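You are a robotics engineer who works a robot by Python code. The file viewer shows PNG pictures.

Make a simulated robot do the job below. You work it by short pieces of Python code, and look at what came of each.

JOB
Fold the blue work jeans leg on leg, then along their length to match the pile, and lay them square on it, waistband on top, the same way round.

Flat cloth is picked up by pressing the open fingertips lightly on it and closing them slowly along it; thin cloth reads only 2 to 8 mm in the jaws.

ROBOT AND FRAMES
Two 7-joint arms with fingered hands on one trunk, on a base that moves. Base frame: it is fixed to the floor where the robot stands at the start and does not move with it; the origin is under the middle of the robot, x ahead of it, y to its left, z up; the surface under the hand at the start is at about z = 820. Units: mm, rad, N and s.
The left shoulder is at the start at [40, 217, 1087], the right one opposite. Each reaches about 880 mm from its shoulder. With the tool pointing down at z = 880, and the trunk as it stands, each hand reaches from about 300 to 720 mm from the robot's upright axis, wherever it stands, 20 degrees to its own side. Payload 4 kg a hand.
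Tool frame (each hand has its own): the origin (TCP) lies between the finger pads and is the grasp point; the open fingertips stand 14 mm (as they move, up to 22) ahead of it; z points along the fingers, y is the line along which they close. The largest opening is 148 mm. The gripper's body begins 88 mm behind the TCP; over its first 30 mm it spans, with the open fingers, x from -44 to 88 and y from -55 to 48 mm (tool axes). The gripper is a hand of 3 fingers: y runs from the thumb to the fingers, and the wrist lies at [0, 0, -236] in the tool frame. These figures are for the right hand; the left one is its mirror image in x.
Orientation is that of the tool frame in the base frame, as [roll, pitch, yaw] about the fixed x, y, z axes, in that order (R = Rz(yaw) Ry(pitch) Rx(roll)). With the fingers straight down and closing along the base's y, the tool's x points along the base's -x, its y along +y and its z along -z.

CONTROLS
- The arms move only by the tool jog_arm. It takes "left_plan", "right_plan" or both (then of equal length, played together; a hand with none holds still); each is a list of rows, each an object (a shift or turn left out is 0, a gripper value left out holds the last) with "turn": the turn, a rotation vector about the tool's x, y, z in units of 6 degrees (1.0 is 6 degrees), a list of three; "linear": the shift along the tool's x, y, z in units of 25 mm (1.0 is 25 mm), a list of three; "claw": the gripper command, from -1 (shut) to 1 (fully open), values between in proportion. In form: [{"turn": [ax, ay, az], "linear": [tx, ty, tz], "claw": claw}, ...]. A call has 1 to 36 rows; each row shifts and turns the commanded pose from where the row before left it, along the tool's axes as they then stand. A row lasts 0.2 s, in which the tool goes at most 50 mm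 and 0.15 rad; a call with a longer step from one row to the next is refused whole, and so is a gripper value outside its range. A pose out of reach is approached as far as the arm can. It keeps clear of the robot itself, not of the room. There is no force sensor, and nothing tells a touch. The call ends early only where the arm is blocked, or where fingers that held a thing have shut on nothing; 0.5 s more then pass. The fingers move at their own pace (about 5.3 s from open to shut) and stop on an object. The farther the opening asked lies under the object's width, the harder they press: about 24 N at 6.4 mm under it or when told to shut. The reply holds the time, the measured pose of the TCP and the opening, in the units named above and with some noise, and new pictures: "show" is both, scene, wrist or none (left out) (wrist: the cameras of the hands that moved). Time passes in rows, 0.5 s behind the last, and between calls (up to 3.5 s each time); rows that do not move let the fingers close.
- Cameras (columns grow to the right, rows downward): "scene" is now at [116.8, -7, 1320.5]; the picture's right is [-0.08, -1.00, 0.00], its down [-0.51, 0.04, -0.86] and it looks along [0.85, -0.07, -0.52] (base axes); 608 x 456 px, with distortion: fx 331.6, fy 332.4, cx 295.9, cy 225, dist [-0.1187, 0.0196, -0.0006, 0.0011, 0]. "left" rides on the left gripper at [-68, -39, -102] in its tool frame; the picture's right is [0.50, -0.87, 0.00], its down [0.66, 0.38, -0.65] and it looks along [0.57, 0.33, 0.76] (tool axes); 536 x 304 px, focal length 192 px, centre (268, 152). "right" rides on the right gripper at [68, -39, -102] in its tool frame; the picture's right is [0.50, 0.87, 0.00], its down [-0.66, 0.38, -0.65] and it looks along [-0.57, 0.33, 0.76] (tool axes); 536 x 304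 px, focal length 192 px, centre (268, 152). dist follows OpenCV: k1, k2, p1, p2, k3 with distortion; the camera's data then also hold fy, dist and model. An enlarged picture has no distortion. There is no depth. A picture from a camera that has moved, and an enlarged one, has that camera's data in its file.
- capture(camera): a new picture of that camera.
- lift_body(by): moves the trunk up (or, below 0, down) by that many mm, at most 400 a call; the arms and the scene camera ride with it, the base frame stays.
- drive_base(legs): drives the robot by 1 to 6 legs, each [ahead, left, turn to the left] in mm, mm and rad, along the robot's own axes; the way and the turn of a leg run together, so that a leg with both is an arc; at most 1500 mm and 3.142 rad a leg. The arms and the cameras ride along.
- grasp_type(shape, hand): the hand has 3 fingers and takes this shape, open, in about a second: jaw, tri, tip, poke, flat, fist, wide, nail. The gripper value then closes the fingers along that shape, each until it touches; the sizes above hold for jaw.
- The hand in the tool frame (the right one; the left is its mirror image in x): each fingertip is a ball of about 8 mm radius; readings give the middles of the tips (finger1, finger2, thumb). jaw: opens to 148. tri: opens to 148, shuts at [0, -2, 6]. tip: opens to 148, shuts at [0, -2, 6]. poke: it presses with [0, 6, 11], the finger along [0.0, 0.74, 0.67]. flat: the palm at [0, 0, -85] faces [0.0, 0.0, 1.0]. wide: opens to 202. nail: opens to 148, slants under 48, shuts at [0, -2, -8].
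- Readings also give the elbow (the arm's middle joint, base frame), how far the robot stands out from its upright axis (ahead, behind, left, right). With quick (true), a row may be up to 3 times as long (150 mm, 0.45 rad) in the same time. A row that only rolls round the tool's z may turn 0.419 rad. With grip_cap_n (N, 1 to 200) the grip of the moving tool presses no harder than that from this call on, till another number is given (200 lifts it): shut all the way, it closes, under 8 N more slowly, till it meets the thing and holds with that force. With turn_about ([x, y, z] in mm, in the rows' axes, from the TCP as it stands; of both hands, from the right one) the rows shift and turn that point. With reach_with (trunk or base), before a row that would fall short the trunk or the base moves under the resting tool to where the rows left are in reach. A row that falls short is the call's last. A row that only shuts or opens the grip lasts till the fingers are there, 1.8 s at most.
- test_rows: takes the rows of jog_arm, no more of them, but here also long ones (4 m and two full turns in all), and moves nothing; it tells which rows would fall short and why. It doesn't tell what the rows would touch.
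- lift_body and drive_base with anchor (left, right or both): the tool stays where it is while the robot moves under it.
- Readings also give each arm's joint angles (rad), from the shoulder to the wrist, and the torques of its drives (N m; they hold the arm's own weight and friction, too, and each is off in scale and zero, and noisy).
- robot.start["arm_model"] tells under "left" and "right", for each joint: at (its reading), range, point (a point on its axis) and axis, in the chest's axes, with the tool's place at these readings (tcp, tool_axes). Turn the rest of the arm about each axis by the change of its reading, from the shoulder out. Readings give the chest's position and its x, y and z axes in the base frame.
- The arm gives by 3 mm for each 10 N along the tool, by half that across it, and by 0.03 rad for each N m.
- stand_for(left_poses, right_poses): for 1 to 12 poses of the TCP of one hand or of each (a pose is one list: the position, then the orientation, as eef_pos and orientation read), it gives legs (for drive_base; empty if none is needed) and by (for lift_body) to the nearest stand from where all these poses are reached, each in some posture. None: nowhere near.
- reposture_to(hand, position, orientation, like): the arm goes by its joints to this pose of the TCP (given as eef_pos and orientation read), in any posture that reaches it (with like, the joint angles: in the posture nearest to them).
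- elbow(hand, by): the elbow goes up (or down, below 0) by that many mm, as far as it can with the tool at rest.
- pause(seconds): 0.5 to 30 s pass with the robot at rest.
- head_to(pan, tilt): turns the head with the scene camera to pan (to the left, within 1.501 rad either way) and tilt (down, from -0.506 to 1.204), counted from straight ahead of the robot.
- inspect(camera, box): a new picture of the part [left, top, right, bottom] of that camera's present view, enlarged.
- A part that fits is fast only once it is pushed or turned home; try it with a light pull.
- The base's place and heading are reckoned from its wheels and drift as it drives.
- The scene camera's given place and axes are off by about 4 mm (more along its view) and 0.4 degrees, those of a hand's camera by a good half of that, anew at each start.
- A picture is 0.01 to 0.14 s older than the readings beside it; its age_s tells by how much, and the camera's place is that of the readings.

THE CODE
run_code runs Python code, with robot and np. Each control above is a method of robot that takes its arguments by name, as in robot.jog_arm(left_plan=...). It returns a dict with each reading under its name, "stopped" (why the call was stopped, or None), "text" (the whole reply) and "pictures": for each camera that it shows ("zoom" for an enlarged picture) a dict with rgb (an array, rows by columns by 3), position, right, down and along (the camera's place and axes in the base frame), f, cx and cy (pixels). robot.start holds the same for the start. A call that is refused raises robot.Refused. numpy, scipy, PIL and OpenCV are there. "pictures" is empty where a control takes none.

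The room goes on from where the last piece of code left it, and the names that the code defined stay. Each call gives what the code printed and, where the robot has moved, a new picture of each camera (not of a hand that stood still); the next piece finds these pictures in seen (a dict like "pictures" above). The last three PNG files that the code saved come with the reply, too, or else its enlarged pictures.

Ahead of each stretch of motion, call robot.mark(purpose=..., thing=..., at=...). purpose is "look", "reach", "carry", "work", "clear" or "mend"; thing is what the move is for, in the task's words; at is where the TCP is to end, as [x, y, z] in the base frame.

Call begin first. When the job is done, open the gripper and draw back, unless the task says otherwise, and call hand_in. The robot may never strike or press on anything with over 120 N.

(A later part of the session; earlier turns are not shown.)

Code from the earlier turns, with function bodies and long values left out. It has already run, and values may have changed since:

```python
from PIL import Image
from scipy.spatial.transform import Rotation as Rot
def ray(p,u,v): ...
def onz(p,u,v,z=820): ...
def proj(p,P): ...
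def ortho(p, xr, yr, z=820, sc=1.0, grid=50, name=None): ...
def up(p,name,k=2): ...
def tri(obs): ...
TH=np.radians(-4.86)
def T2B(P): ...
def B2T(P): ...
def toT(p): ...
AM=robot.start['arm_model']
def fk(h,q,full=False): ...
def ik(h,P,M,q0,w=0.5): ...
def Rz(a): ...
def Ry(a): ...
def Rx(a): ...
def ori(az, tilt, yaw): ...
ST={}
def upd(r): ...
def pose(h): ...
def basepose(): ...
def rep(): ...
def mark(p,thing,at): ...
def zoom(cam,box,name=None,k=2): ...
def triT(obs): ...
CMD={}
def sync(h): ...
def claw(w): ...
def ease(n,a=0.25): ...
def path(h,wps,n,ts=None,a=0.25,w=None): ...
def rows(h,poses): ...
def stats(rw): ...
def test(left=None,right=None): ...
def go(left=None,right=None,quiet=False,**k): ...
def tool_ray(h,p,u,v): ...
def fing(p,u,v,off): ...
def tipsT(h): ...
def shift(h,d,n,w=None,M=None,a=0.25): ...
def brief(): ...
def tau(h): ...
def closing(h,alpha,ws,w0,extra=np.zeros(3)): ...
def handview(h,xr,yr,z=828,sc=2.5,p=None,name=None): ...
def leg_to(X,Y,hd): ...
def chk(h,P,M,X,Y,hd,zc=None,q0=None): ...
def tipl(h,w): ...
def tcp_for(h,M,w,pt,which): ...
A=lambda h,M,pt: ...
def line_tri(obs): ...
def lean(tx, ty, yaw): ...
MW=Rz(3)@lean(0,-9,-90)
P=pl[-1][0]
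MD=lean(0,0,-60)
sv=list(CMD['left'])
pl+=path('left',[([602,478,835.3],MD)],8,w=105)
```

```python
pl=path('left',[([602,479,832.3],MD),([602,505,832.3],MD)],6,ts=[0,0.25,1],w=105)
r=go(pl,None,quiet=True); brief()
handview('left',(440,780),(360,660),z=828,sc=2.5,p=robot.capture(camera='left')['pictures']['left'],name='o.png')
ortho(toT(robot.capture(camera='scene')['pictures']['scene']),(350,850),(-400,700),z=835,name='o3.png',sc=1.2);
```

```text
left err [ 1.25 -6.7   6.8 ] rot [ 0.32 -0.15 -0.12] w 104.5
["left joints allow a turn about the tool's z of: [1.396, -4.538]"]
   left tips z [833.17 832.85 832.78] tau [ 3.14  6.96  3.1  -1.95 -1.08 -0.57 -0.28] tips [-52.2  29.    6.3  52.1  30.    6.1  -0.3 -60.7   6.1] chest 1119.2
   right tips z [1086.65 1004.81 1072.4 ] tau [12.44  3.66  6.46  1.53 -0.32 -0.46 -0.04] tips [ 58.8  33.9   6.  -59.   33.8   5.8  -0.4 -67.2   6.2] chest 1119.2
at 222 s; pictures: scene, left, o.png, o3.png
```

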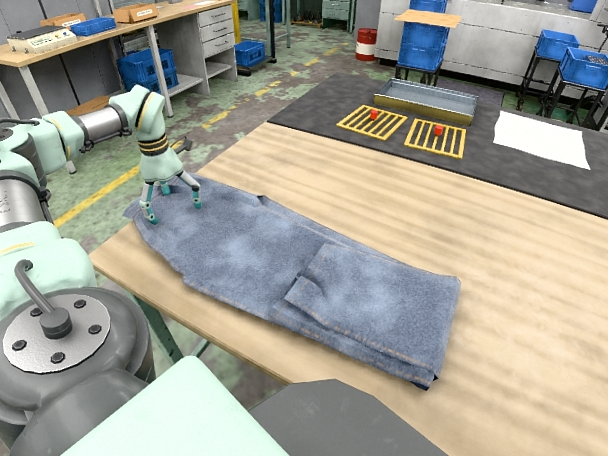

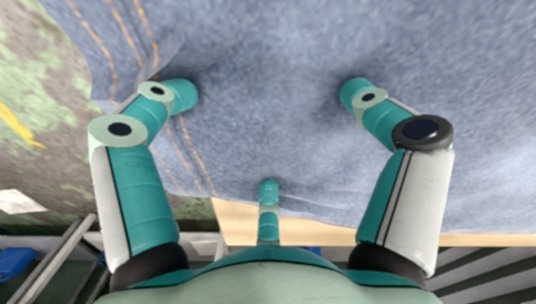

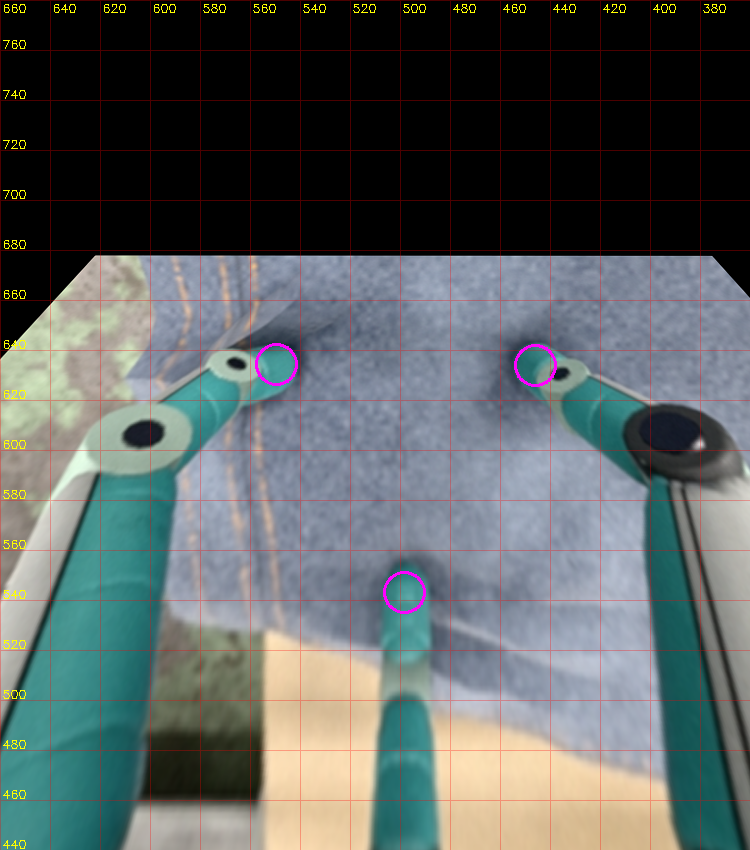

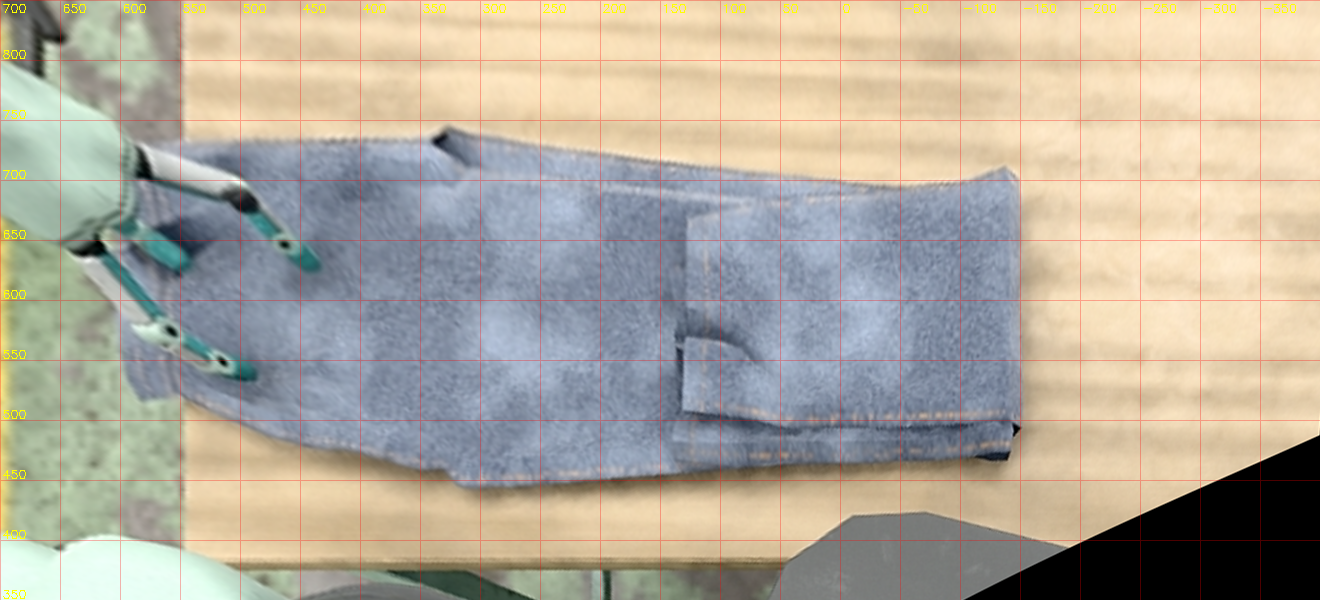

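```python
r=robot.capture(camera="scene")
pic=r['pictures']['scene']
up(pic,'scene_now.png')
ortho(toT(pic),(380,900),(-300,700),z=825,sc=1.2,name='ortho_now.png')
brief()
print(CMD['left'])
import inspect as _i
```

```text
left tips z [833.17 832.85 832.78] tau [ 3.14  6.96  3.1  -1.95 -1.08 -0.57 -0.28] tips [-52.2  29.    6.3  52.1  30.    6.1  -0.3 -60.7   6.1] chest 1119.2
   right tips z [1086.65 1004.81 1072.4 ] tau [12.44  3.66  6.46  1.53 -0.32 -0.46 -0.04] tips [ 58.8  33.9   6.  -59.   33.8   5.8  -0.4 -67.2   6.2] chest 1119.2
[array([602. , 505. , 832.3]), array([[-0.87, -0.5 ,  0.  ],
       [-0.5 ,  0.87,  0.  ],
       [-0.  ,  0.  , -1.  ]]), 105]
at 222 s; pictures: scene_now.png, ortho_now.png
```

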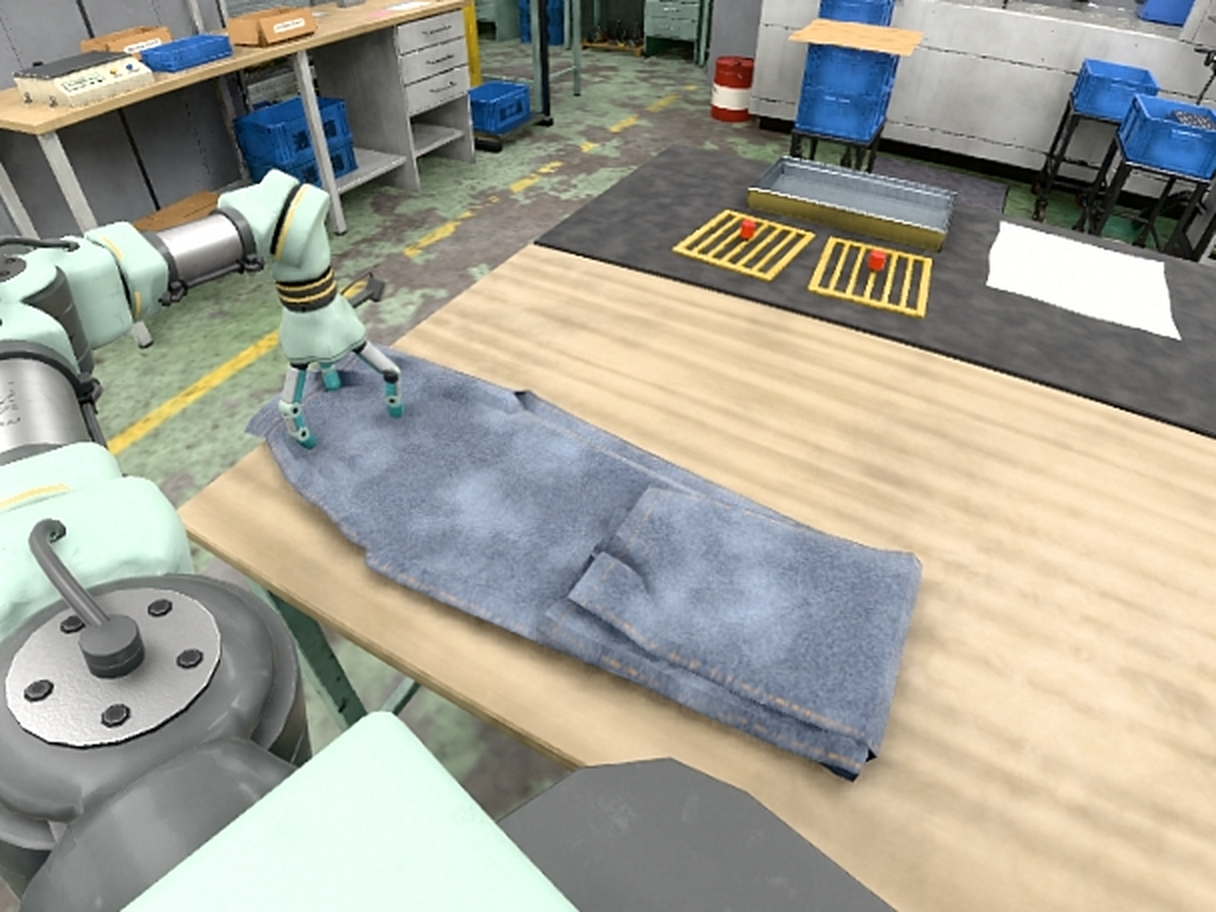

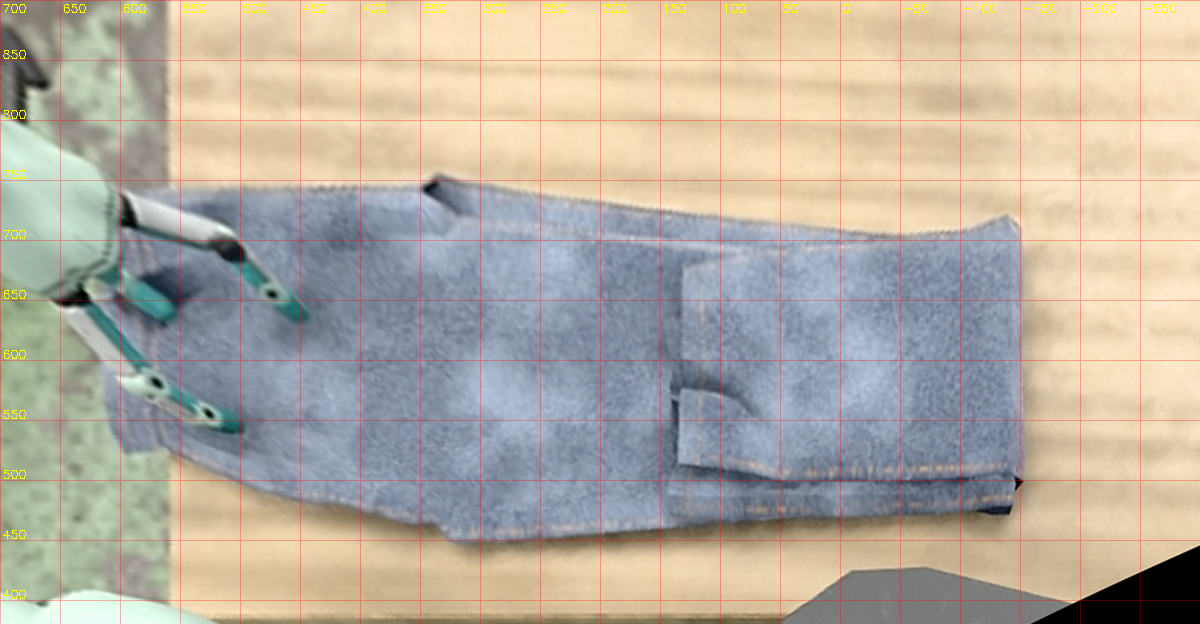

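```python
XG=622
arc=[((XG,630,835),lean(0,-45,-30)),((XG,573,829),lean(0,-45,-30)),((XG,545,895),lean(3,-40,-30)),((XG,470,985),lean(6,-30,-30)),((XG,350,1085),lean(10,-15,-30)),((XG,204,1165),lean(12,0,-30)),
     ((XG,80,1075),lean(10,15,-30)),((XG,-40,970),lean(6,28,-30)),((XG,-115,897),lean(3,35,-30)),((XG,-147,868),lean(0,38,-30)),((XG,-200,875),lean(0,38,-30)),((XG,-220,950),lean(0,30,-30))]
rng=np.array([j['range'] for j in robot.start['arm_model']['left']['joints']]) if 'joints' in robot.start['arm_model']['left'] else None
print(rng)
for (X,Y,hd) in [(128,40,-30),(128,20,-30),(128,0,-30),(132,40,-40),(130,0,-20),(135,-40,-14)]:
    q=None; out=[]
    for P,M in arc:
        q,e,er,el=chk('left',P,M,X,Y,hd,q0=q)
        out.append((e,er))
    print((X,Y,hd),out)
q=None
for P,M in arc:
    q,e,er,el=chk('left',P,M,128,40,-30,q0=q); print(P,np.round(q,2),e,er,np.round(el))
print(ST['left_joint angles'])
```

```text
None
(128, 40, -30) [(np.float64(33.0), np.float64(0.078)), (np.float64(1.9), np.float64(0.004)), (np.float64(0.0), np.float64(0.0)), (np.float64(0.0), np.float64(0.0)), (np.float64(0.0), np.float64(0.0)), (np.float64(0.0), np.float64(0.0)), (np.float64(0.0), np.float64(0.0)), (np.float64(54.3), np.float64(0.139)), (np.float64(126.5), np.float64(0.331)), (np.float64(158.5), np.float64(0.414)), (np.float64(188.9), np.float64(0.492)), (np.float64(171.2), np.float64(0.448))]
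(128, 20, -30) [(np.float64(44.2), np.float64(0.106)), (np.float64(12.9), np.float64(0.03)), (np.float64(0.0), np.float64(0.0)), (np.float64(0.0), np.float64(0.0)), (np.float64(0.0), np.float64(0.0)), (np.float64(0.0), np.float64(0.0)), (np.float64(0.0), np.float64(0.0)), (np.float64(42.0), np.float64(0.107)), (np.float64(114.7), np.float64(0.3)), (np.float64(146.7), np.float64(0.384)), (np.float64(176.8), np.float64(0.462)), (np.float64(158.9), np.float64(0.416))]
(128, 0, -30) [(np.float64(55.6), np.float64(0.133)), (np.float64(24.0), np.float64(0.057)), (np.float64(0.0), np.float64(0.0)), (np.float64(0.0), np.float64(0.0)), (np.float64(0.0), np.float64(0.0)), (np.float64(0.0), np.float64(0.0)), (np.float64(0.0), np.float64(0.0)), (np.float64(29.6), np.float64(0.075)), (np.float64(102.9), np.float64(0.269)), (np.float64(135.0), np.float64(0.353)), (np.float64(164.9), np.float64(0.431)), (np.float64(146.6), np.float64(0.384))]
(132, 40, -40) [(np.float64(39.3), np.float64(0.093)), (np.float64(6.8), np.float64(0.016)), (np.float64(0.0), np.float64(0.0)), (np.float64(0.0), np.float64(0.0)), (np.float64(0.0), np.float64(0.0)), (np.float64(0.0), np.float64(0.0)), (np.float64(0.0), np.float64(0.0)), (np.float64(1.9), np.float64(0.005)), (np.float64(75.7), np.float64(0.198)), (np.float64(107.6), np.float64(0.282)), (np.float64(136.9), np.float64(0.358)), (np.float64(117.8), np.float64(0.308))]
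(130, 0, -20) [(np.float64(52.2), np.float64(0.126)), (np.float64(21.9), np.float64(0.052)), (np.float64(0.0), np.float64(0.0)), (np.float64(0.0), np.float64(0.0)), (np.float64(0.0), np.float64(0.0)), (np.float64(0.0), np.float64(0.0)), (np.float64(0.0), np.float64(0.0)), (np.float64(0.0), np.float64(0.0)), (np.float64(0.0), np.float64(0.0)), (np.float64(0.0), np.float64(0.0)), (np.float64(11.9), np.float64(0.028)), (np.float64(6.6), np.float64(0.016))]
(135, -40, -14) [(np.float64(73.1), np.float64(0.18)), (np.float64(43.0), np.float64(0.104)), (np.float64(10.3), np.float64(0.024)), (np.float64(0.0), np.float64(0.0)), (np.float64(0.0), np.float64(0.0)), (np.float64(0.0), np.float64(0.0)), (np.float64(0.0), np.float64(0.0)), (np.float64(0.0), np.float64(0.0)), (np.float64(0.0), np.float64(0.0)), (np.float64(0.0), np.float64(0.0)), (np.float64(7.6), np.float64(0.018)), (np.float64(2.0), np.float64(0.005))]
(622, 630, 835) [-0.04  1.5  -1.42  0.19 -0.65  2.46 -2.47] 33.0 0.078 [ 455.  519. 1060.]
(622, 573, 829) [ 0.23  1.46 -1.44  0.19 -0.91  2.49 -2.43] 1.9 0.004 [ 470.  508. 1048.]
(622, 545, 895) [ 0.3   1.9  -1.43  0.98 -0.54  1.79 -1.96] 0.0 0.0 [ 431.  526. 1201.]
(622, 470, 985) [ 0.2   2.29 -1.22  1.54 -0.39  1.34 -1.61] 0.0 0.0 [ 389.  477. 1334.]
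(622, 350, 1085) [ 0.31  2.57 -0.75  1.94 -0.72  1.12 -0.82] 0.0 0.0 [ 320.  429. 1403.]
(622, 204, 1165) [ 0.13  2.57  0.03  1.98 -1.15  1.46 -0.14] 0.0 0.0 [ 361.  384. 1424.]
(622, 80, 1075) [-0.51  2.57  0.69  2.   -1.55  1.72  0.4 ] 0.0 0.0 [ 514.  278. 1382.]
(622, -40, 970) [-1.15  2.57  1.24  1.86 -2.05  2.18  0.43] 54.3 0.139 [ 618.  210. 1239.]
(622, -115, 897) [-1.15  2.57  1.1   1.88 -1.89  1.87  0.57] 126.5 0.331 [ 619.  210. 1235.]
(622, -147, 868) [-1.15  2.57  1.06  1.87 -1.82  1.77  0.6 ] 158.5 0.414 [ 619.  211. 1234.]
(622, -200, 875) [-1.15  2.57  1.1   1.85 -1.8   1.72  0.62] 188.9 0.492 [ 619.  210. 1235.]
(622, -220, 950) [-1.15  2.57  1.25  1.8  -1.8   1.8   0.58] 171.2 0.448 [ 617.  210. 1239.]
[1.307, 1.583, -1.468, 1.307, -2.044, 1.695, -1.602]
at 222 s; pictures: none, as the robot has not moved
```

```python
am=robot.start['arm_model']['left']; print(type(am), am.keys() if isinstance(am,dict) else len(am))
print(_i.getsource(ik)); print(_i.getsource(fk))
def poseB(P,M):
    Mb=Rz(np.degrees(TH))@M
    return [float(v) for v in T2B(P)]+[float(v) for v in Rot.from_matrix(Mb).as_euler('xyz')]
r=robot.stand_for(left_poses=[poseB(P,M) for P,M in arc])
print(r['text'])
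```

```text
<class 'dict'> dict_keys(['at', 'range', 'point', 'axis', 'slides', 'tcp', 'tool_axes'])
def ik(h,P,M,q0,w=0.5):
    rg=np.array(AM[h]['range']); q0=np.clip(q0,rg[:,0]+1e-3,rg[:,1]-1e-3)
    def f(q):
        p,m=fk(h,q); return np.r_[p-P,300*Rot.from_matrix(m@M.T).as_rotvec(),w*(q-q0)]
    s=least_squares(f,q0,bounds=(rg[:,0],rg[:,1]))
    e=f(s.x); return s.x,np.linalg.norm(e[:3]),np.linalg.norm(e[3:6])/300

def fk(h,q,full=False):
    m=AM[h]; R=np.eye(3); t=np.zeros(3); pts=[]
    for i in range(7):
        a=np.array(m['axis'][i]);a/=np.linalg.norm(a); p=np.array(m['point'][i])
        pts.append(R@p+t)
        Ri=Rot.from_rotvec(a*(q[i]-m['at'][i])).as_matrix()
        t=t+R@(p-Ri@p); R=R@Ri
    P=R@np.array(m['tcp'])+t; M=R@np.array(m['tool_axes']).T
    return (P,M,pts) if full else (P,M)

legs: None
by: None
at 222 s; pictures: scene
```

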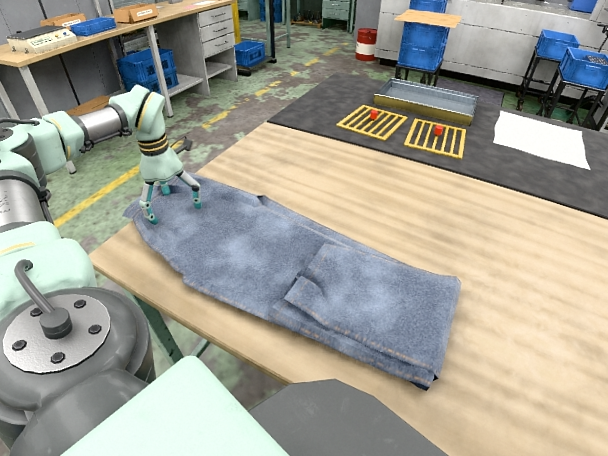

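```python
print(np.round(np.array(AM['left']['range']),2))
MG=lean(0,-45,-30)
pl=path('left',[((602,503,856),CMD['left'][1]),((612,460,895),lean(0,-22,-45)),((620,410,905),MG)],14,ts=[0,0.25,0.62,1],w=list(np.r_[[105]*3,np.linspace(105,80,11)]))
test(left=pl)
for P,M,w in pl: print(np.round(P), np.round((P+(M@tipl('left',w).T).T)[:,2]))
for (X,Y,hd) in [(130,125,-14),(130,140,-14)]:
    q=np.array(ST['left_joint angles'])
    for P,M in [((622,605,840),MG)]+arc[1:6]:
        q,e,er,el=chk('left',P,M,X,Y,hd,q0=q); print((X,Y,hd),P,np.round(q,2),e,er,np.round(el))
```

```text
[[-1.15  2.97]
 [-0.4   2.57]
 [-2.57  2.57]
 [ 0.03  2.51]
 [-2.86  2.86]
 [-2.86  2.86]
 [-3.    3.  ]]
{'left_plan': (np.float64(17.9), np.float64(0.119))}
every row is in reach
left fingertips at the last pose, as now bent (base frame): [[656.0, 392.0, 859.0], [599.0, 332.0, 923.0], [703.0, 323.0, 923.0]]
[602. 505. 834.] [828. 828. 828.]
[602. 505. 837.] [831. 831. 831.]
[602. 504. 844.] [838. 838. 838.]
[602. 503. 853.] [847. 847. 847.]
[603. 500. 863.] [853. 857. 860.]
[605. 491. 874.] [860. 870. 876.]
[608. 477. 886.] [866. 883. 891.]
[611. 463. 894.] [869. 893. 902.]
[614. 451. 898.] [869. 900. 908.]
[616. 439. 901.] [868. 907. 913.]
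[618. 427. 904.] [867. 913. 917.]
[619. 417. 905.] [867. 916. 918.]
[620. 412. 905.] [866. 918. 918.]
[620. 410. 905.] [867. 918. 918.]
(130, 125, -14) (622, 605, 840) [ 1.09  1.43 -1.43  0.88 -1.3   1.94 -1.6 ] 0.0 0.0 [ 380.  654. 1083.]
(130, 125, -14) (622, 573, 829) [ 1.05  1.46 -1.43  1.05 -1.2   1.76 -1.45] 0.0 0.0 [ 370.  659. 1086.]
(130, 125, -14) (622, 545, 895) [ 1.17  1.58 -1.31  1.36 -1.34  1.69 -1.12] 0.0 0.0 [ 337.  673. 1113.]
(130, 125, -14) (622, 470, 985) [ 1.36  1.56 -1.13  1.74 -1.66  1.8  -0.63] 0.0 0.0 [ 342.  671. 1122.]
(130, 125, -14) (622, 350, 1085) [ 1.8   1.2  -1.19  1.95 -2.06  2.22 -0.23] 0.0 0.0 [ 450.  609. 1164.]
(130, 125, -14) (622, 204, 1165) [ 2.12  0.65 -1.42  1.75 -2.2   2.47 -0.08] 0.0 0.0 [ 524.  454. 1280.]
(130, 140, -14) (622, 605, 840) [ 1.11  1.46 -1.46  0.97 -1.25  1.86 -1.52] 0.0 0.0 [ 373.  673. 1087.]
(130, 140, -14) (622, 573, 829) [ 1.08  1.48 -1.46  1.13 -1.17  1.69 -1.38] 0.0 0.0 [ 366.  676. 1089.]
(130, 140, -14) (622, 545, 895) [ 1.19  1.58 -1.34  1.42 -1.33  1.64 -1.06] 0.0 0.0 [ 336.  689. 1113.]
(130, 140, -14) (622, 470, 985) [ 1.39  1.55 -1.16  1.78 -1.66  1.78 -0.57] 0.0 0.0 [ 347.  685. 1121.]
(130, 140, -14) (622, 350, 1085) [ 1.83  1.17 -1.22  1.96 -2.04  2.19 -0.17] 0.0 0.0 [ 457.  617. 1169.]
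(130, 140, -14) (622, 204, 1165) [ 2.13  0.62 -1.44  1.73 -2.17  2.43 -0.04] 0.0 0.0 [ 525.  457. 1286.]
at 222 s; pictures: scene
```

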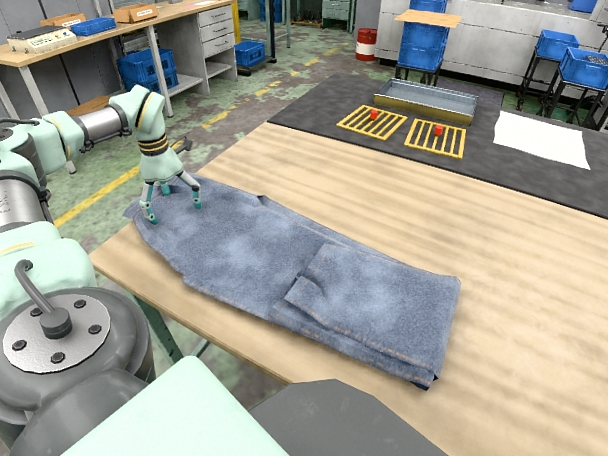

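```python
mark("reach","jeans waistband",(622,572,829))
go(left=pl,quiet=True)
r=upd(robot.drive_base(legs=[leg_to(127,120,-14)])); print(r['stopped'])
sync('left'); sync('right'); rep()
print(pose('left')[0], tipsT('left'))
```

```text
left err [ 0.58 -2.16  0.5 ] rot [0.1  0.21 0.01] w 79.4
["left joints allow a turn about the tool's z of: [1.222, -4.538]"]
None
t 228.0 stopped None base (array([124.7 , 118.59]), np.float64(-14.047607239317168)) chest z 1118.4
left [624.16 614.79 904.8 ] z [-0.01 -0.71 -0.71] y [-0.86  0.36 -0.35] w 79.7 
   q [ 1.37  1.44 -1.51  0.81 -1.54  2.19 -1.66] tau [ 8.21  5.01  5.64 -0.05  0.7   0.55 -0.36] elb [ 377.43  648.31 1106.  ] 
   tips [-41.5  24.1   6.   40.6  23.6   6.   -0.1 -48.6   6.9]
right [ 615.96 -463.28 1060.1 ] z [ 0.74 -0.12 -0.66] y [-0.39 -0.88 -0.27] w 117.7 
   q [ 1.31  1.17 -0.87  1.68 -2.35  1.47 -1.27] tau [12.63  3.2   6.27  1.05 -0.34 -0.44 -0.05] elb [ 188.45 -457.68 1095.  ] 
   tips [ 58.8  33.9   6.  -59.   33.8   5.8  -0.4 -67.2   6.2]
[624.16 614.79 904.8 ] [[624.11 644.51 866.65]
 [583.34 594.24 917.16]
 [666.2  592.55 916.92]]
at 228 s; pictures: scene, right, left
```

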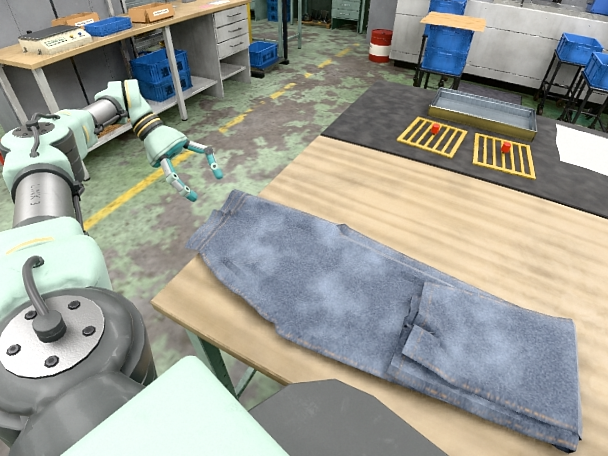

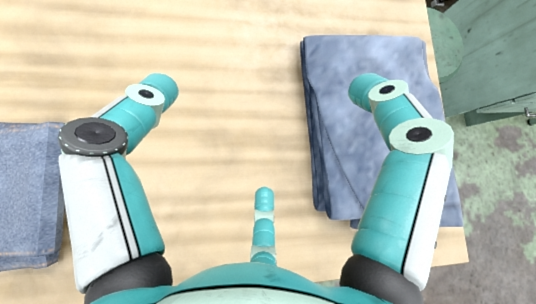

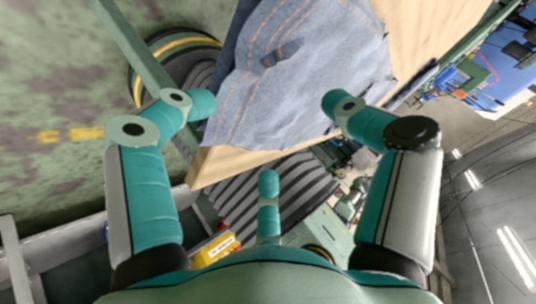

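```python
S1=seen['scene']; L1=seen['left']
z=zoom('scene',(160,160,300,280),'z_waist.png',k=2)
a=ortho(toT(z),(480,790),(480,680),z=822,sc=2.5,grid=20)
b=ortho(toT(L1),(480,790),(480,680),z=822,sc=2.5,grid=20)
Image.fromarray(np.hstack([a,b])).save('cmp.png')
zl=zoom('left',(170,0,430,200),'z_left.png',k=2)
```

```text
at 228 s; pictures: z_waist.png, cmp.png, z_left.png
```

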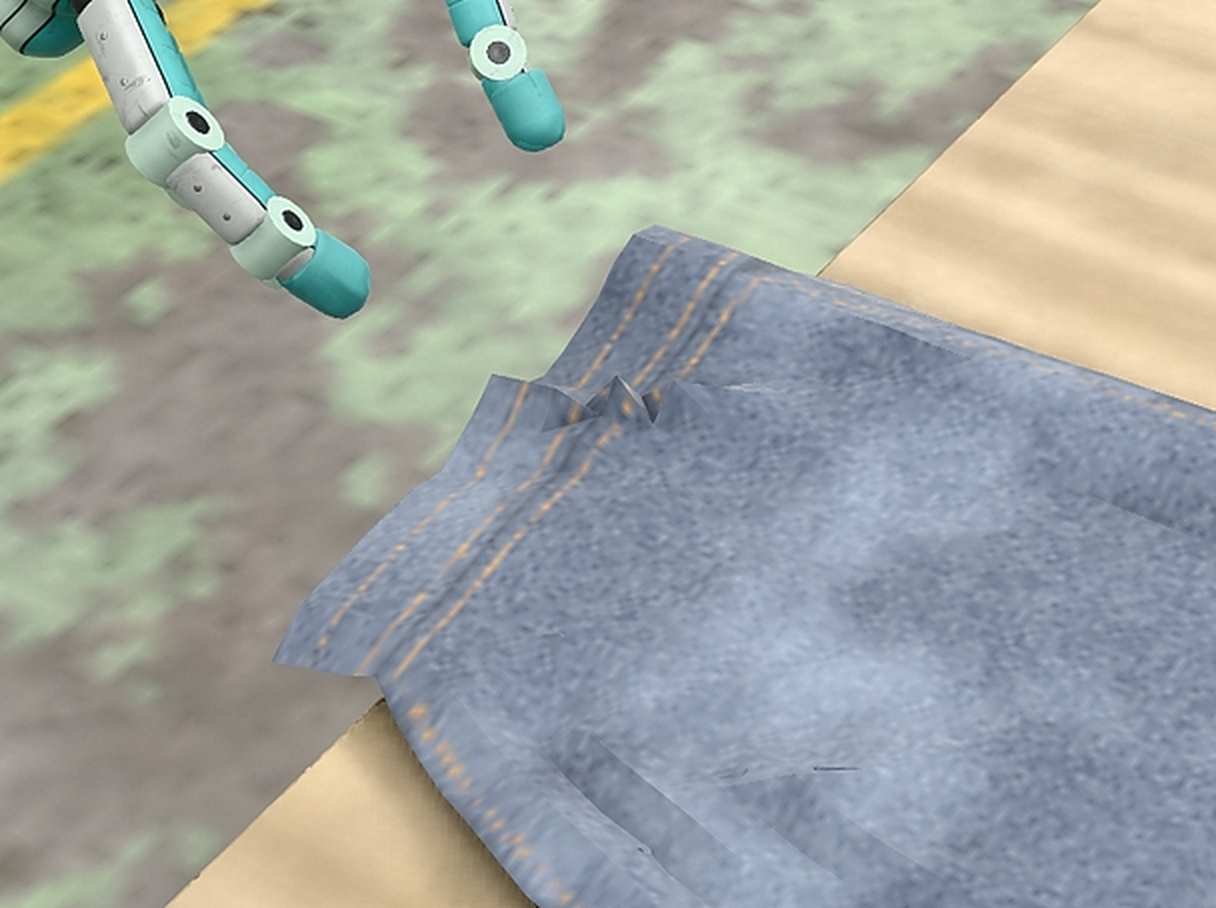

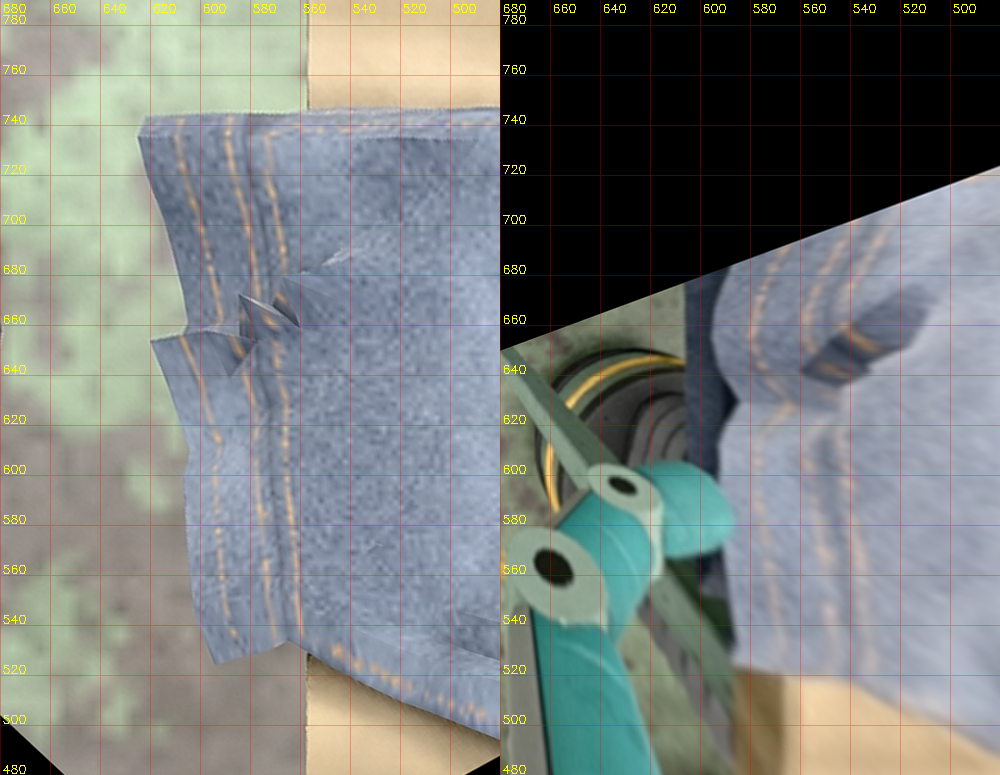

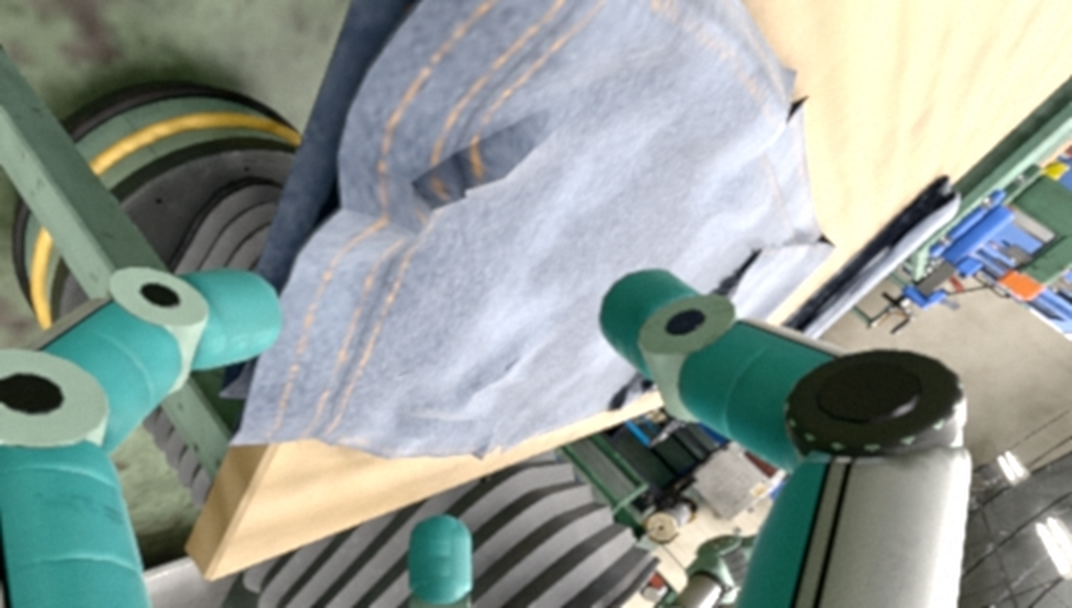

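```python
print('near corner top', triT([(z,273/2,660/2),(zl,232/2,445/2)]))
print('ridge peak', triT([(z,493/2,375/2),(zl,340/2,150/2)]))
print('wrinkle', triT([(z,617/2,376/2),(zl,472/2,150/2)]))
for zz in (820,815,810,805,800):
    print(zz,[np.round(onz(toT(zl),u/2,v/2,zz)) for u,v in [(220,398),(262,275),(352,0)]])
print('table edge', [np.round(onz(toT(zl),u/2,v/2,820),1) for u,v in [(278,445),(245,510),(212,577)]], [np.round(onz(toT(z),u/2,v/2,820),1) for u,v in [(385,700),(200,872),(820,273),(1090,8)]])
print(toT(zl)['position'])
```

```text
near corner top (array([524.54, 588.97, 824.89]), [2.6, 2.6])
ridge peak (array([646.84, 606.69, 834.08]), [3.8, 3.8])
wrinkle (array([659.58, 568.05, 840.23]), [3.2, 3.2])
820 [array([550., 597., 820.]), array([602., 600., 820.]), array([677., 604., 820.])]
815 [array([544., 593., 815.]), array([599., 595., 815.]), array([676., 600., 815.])]
810 [array([538., 588., 810.]), array([595., 591., 810.]), array([675., 596., 810.])]
805 [array([533., 584., 805.]), array([592., 586., 805.]), array([675., 591., 805.])]
800 [array([527., 579., 800.]), array([588., 582., 800.]), array([674., 587., 800.])]
table edge [array([513.8, 557.2, 820. ]), array([465.8, 557.1, 820. ]), array([404. , 556.3, 820. ])] [array([529.5, 557.1, 820. ]), array([459.3, 559.2, 820. ]), array([750. , 557.9, 820. ]), array([938.9, 558.5, 820. ])]
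[693.62 713.83 948.8 ]
at 228 s; pictures: none, as the robot has not moved
```

```python
mark("reach","jeans waistband",(625,569,834))
CMD['left'][2]=80
pl=path('left',[((625,598,858),MG),((625,586,841),MG),((625,570,834),MG)],11,w=88)
test(left=pl)
go(left=pl,quiet=True); brief()
print(tipsT('left'))
```

```text
{'left_plan': (np.float64(11.0), np.float64(0.001))}
every row is in reach
left fingertips at the last pose, as now bent (base frame): [[673.0, 543.0, 797.0], [628.0, 497.0, 847.0], [710.0, 489.0, 847.0]]
left err [-0.13 -1.32  0.6 ] rot [0.1  0.21 0.13] w 87.2
["left joints allow a turn about the tool's z of: [1.396, -4.363]"]
   left tips z [794.32 849.19 847.85] tau [ 8.03  9.72  5.54 -0.53  0.82  0.36 -0.29] tips [-44.8  26.1   5.2  45.1  25.2   6.   -1.  -51.6   5.9] chest 1118.4
   right tips z [1087.21 1005.28 1072.89] tau [12.14  3.54  6.51  1.58 -0.31 -0.48 -0.03] tips [ 58.8  33.9   6.  -59.   33.8   5.8  -0.4 -67.2   6.2] chest 1118.4
[[624.44 601.74 794.32]
 [580.6  545.61 849.19]
 [670.15 546.96 847.85]]
at 231 s; pictures: scene, left
```

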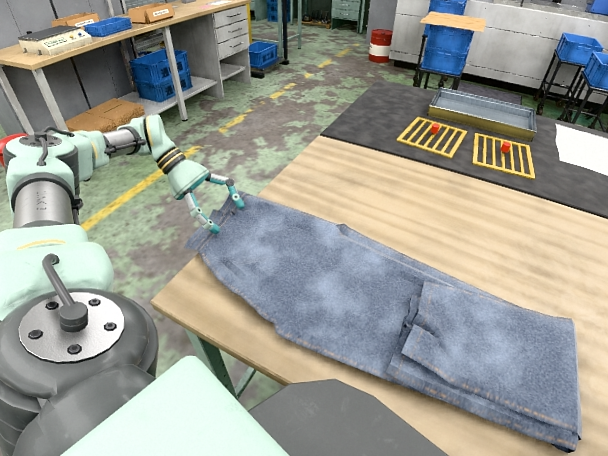

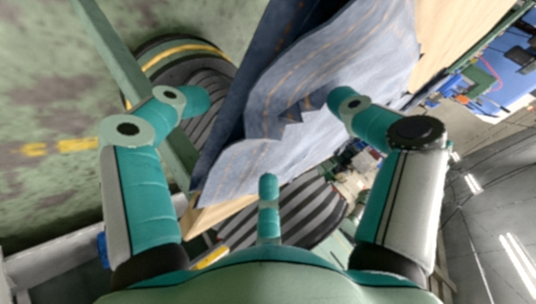

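```python
zl2=zoom('left',(150,0,430,220),'z_left.png',k=2)
# intersect the lower edge seen from the two hand-camera places
def plane(p,uv1,uv2):
    p=toT(p); a=ray(p,*uv1); b=ray(p,*uv2); n=np.cross(a,b); n/=np.linalg.norm(n); return n,n@np.array(p['position'])
n1,d1=plane(zl,(262/2,275/2),(352/2,0))
n2,d2=plane(seen['left'],(192,183),(268,0))
for X in (560,625,680):
    A=np.array([n1[1:],n2[1:]]); b=np.array([d1-n1[0]*X,d2-n2[0]*X]); print(X,np.linalg.solve(A,b))
print(toT(seen['left'])['position'])
```

```text
560 [586.84 807.71]
625 [591.1  808.11]
680 [594.71 808.45]
[693.48 668.25 878.4 ]
at 231 s; pictures: z_left.png
```

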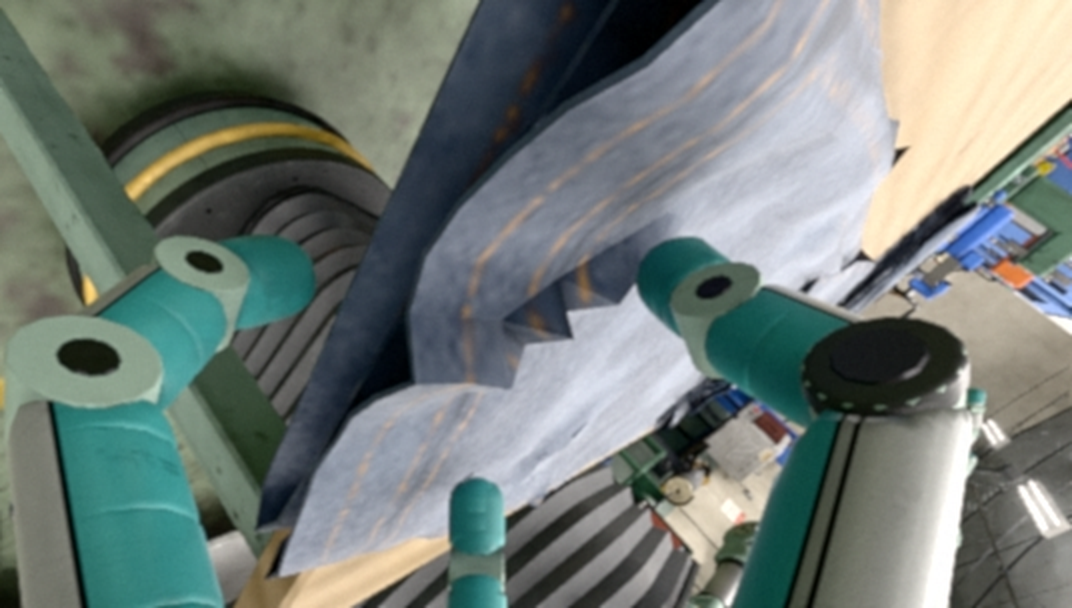

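```python
p=toT(zl2); o=np.array(p['position'])
for name,(u,v) in dict(dj=(203,262),pj=(88,355)).items():
    d=ray(p,u/2,v/2)
    for X in (632,635,638):
        print(name,X,np.round(o+d*(X-o[0])/d[0],1))
d=ray(p,280/2,280/2); print(o+d*(624.4-o[0])/d[0])
print(tipsT('left'))
```

```text
dj 632 [632.  618.1 796.7]
dj 635 [635.  620.6 800.7]
dj 638 [638.  623.  804.7]
pj 632 [632.  643.3 817.9]
pj 635 [635.  644.5 820.8]
pj 638 [638.  645.7 823.8]
[624.4  597.12 792.08]
[[624.44 601.74 794.32]
 [580.6  545.61 849.19]
 [670.15 546.96 847.85]]
at 231 s; pictures: none, as the robot has not moved
```

```python
pl=path('left',[((625,560,830),MG),((625,545,830),MG)],5,w=88)
ws=list(np.linspace(88,8,17)[1:])
for w in ws:
    r_=8+w/2
    pl.append((np.array([625,min(570.5,576+4.2+1.3-0.707*r_),834-4*(w-8)/80]),MG,w))
pl+= [(pl[-1][0],MG,0)]
go(left=pl,quiet=True); brief(); print(tipsT('left'))
zl3=zoom('left',(150,0,430,220),'z_left.png',k=2)
```

```text
left err [ 0.88 -4.24  2.1 ] rot [-0.23  0.07  0.03] w 19.7
["left joints allow a turn about the tool's z of: [1.396, -4.363]"]
   left tips z [827.43 839.35 838.31] tau [ 7.69 10.48  4.8  -1.5  -0.31 -0.31 -0.34] tips [ -9.5   4.    2.    9.3   3.    2.    0.3 -11.9   3.1] chest 1118.4
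   right tips z [1086.91 1004.98 1072.59] tau [12.3   3.24  6.58  1.51 -0.31 -0.49 -0.05] tips [ 58.8  33.9   6.  -59.   33.8   5.8  -0.4 -67.2   6.2] chest 1118.4
[[627.15 572.04 827.43]
 [618.64 560.22 839.35]
 [636.04 559.69 838.31]]
at 236 s; pictures: scene, left, z_left.png
```

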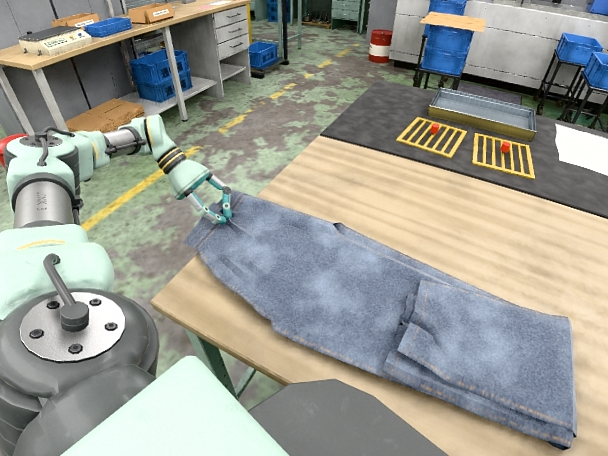

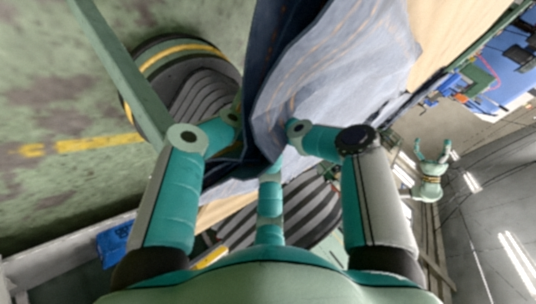

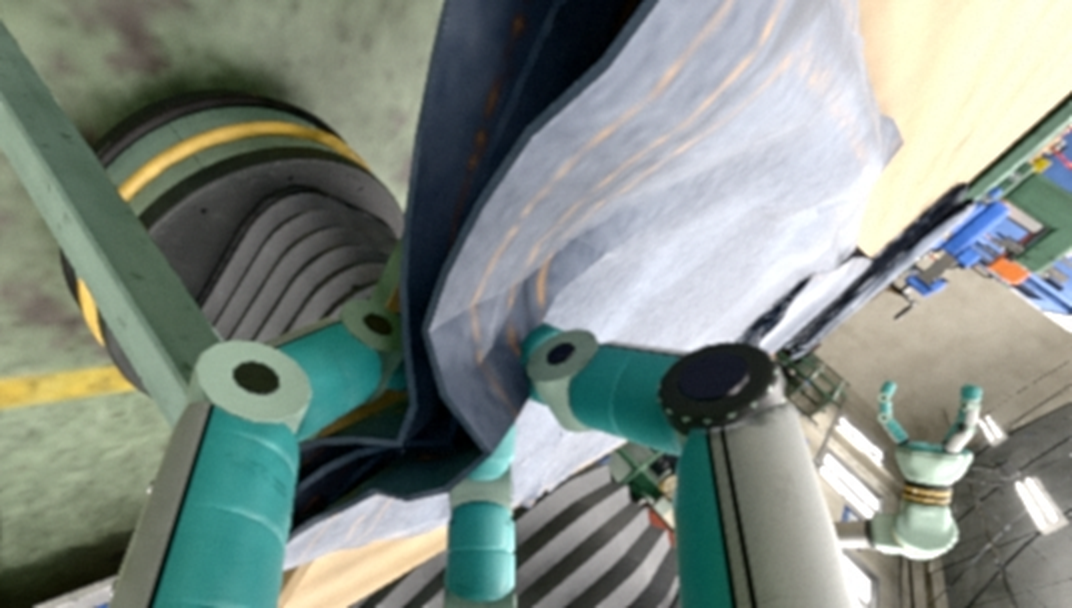

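```python
S2=seen['scene']
a=ortho(toT(S1),(420,790),(-200,660),z=828,sc=1.4,grid=50)
b=ortho(toT(S2),(420,790),(-200,660),z=828,sc=1.4,grid=50)
Image.fromarray(np.vstack([a,b])).save('cmp.png')
XG=625
up1=[((XG,556,880),lean(2,-42,-30)),((XG,490,965),lean(6,-32,-30)),((XG,365,1070),lean(10,-16,-30)),((XG,212,1160),lean(12,0,-30))]
pl=path('left',up1,26)
test(left=pl)
```

```text
{'left_plan': (np.float64(26.1), np.float64(0.045))}
every row is in reach
left fingertips at the last pose, as now bent (base frame): [[643.0, 166.0, 1158.0], [633.0, 150.0, 1156.0], [650.0, 149.0, 1159.0]]
at 236 s; pictures: scene, cmp.png
```

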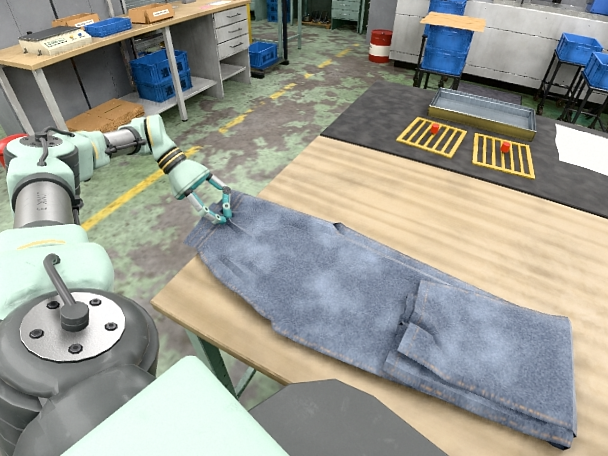

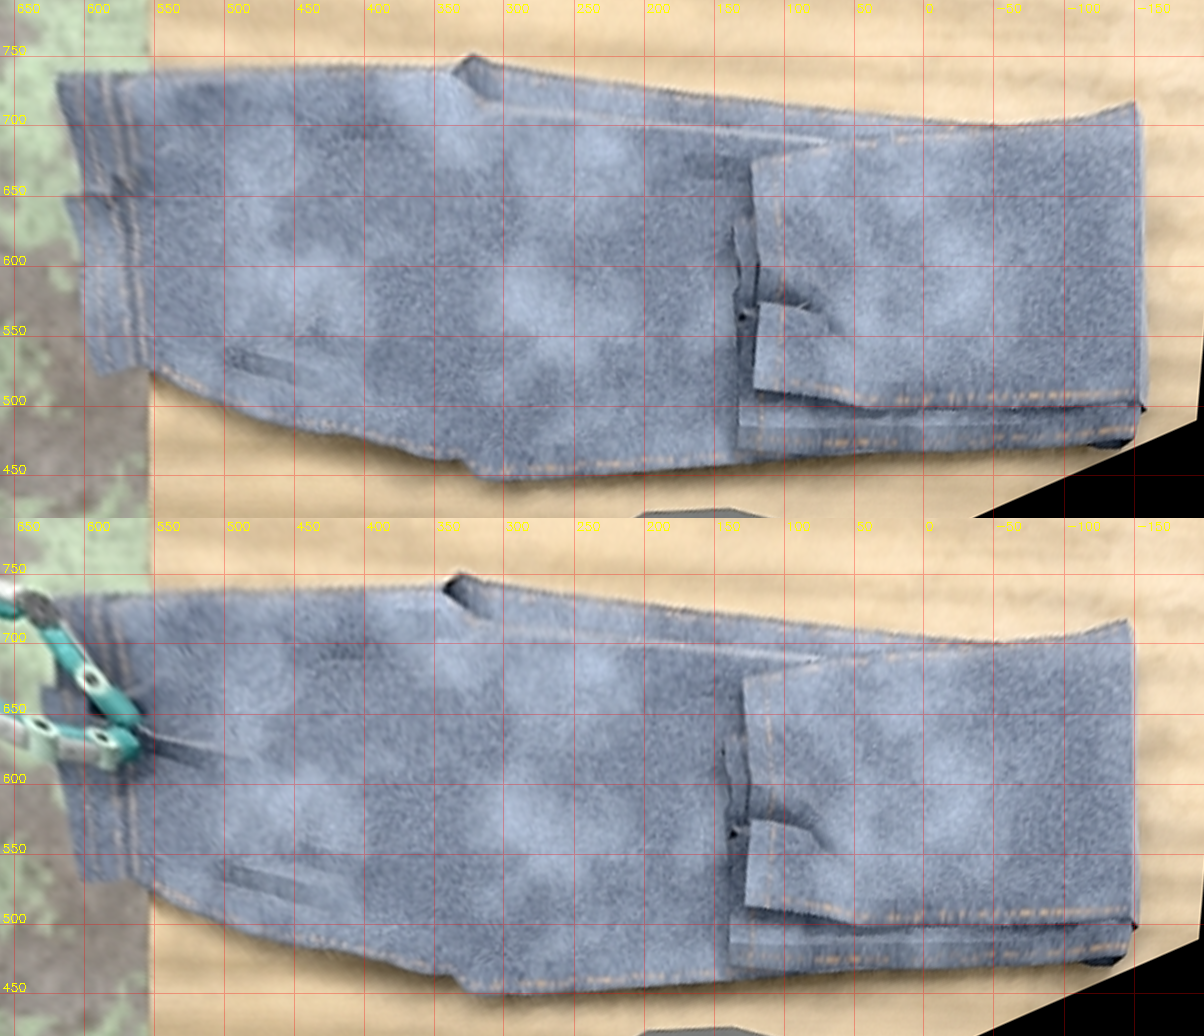

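```python
mark("work","jeans: fold the waist third over",(625,-135,868))
go(left=pl,quiet=True); brief()
```

```text
left err [-0.32 -2.32 -0.5 ] rot [-0.1  -0.04 -0.08] w 17.3
["left joints allow a turn about the tool's z of: [2.967, -3.316]"]
   left tips z [1156.2  1155.82 1158.65] tau [15.69 -0.92  6.38 -2.05 -0.27 -0.4  -0.42] tips [-11.    4.5   3.7   8.2   3.8   2.2   0.  -12.    3.1] chest 1118.8
   right tips z [1086.58 1004.66 1072.34] tau [12.08  3.46  6.53  1.46 -0.31 -0.49 -0.05] tips [ 58.8  33.9   6.  -59.   33.8   5.8  -0.4 -67.2   6.2] chest 1118.8
at 242 s; pictures: scene, left
```

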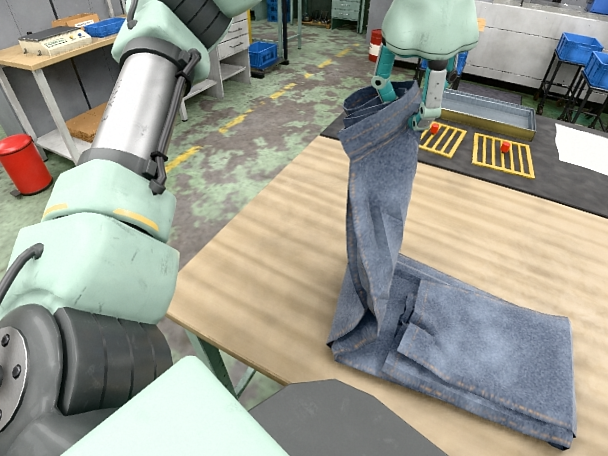

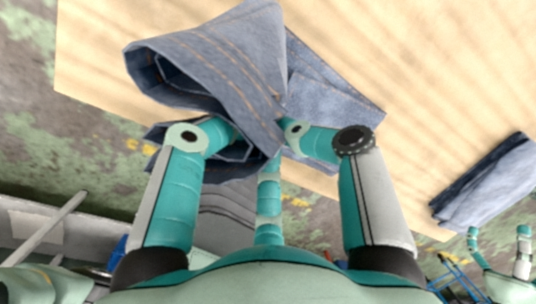

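```python
S3=seen['scene']; L3=seen['left']
z1=zoom('scene',(290,60,470,200),'z1.png',k=2)
z2=zoom('scene',(280,200,480,400),'z2.png',k=2)
z3=zoom('left',(100,0,400,220),'z3.png',k=2)
```

```text
at 243 s; pictures: z1.png, z2.png, z3.png
```

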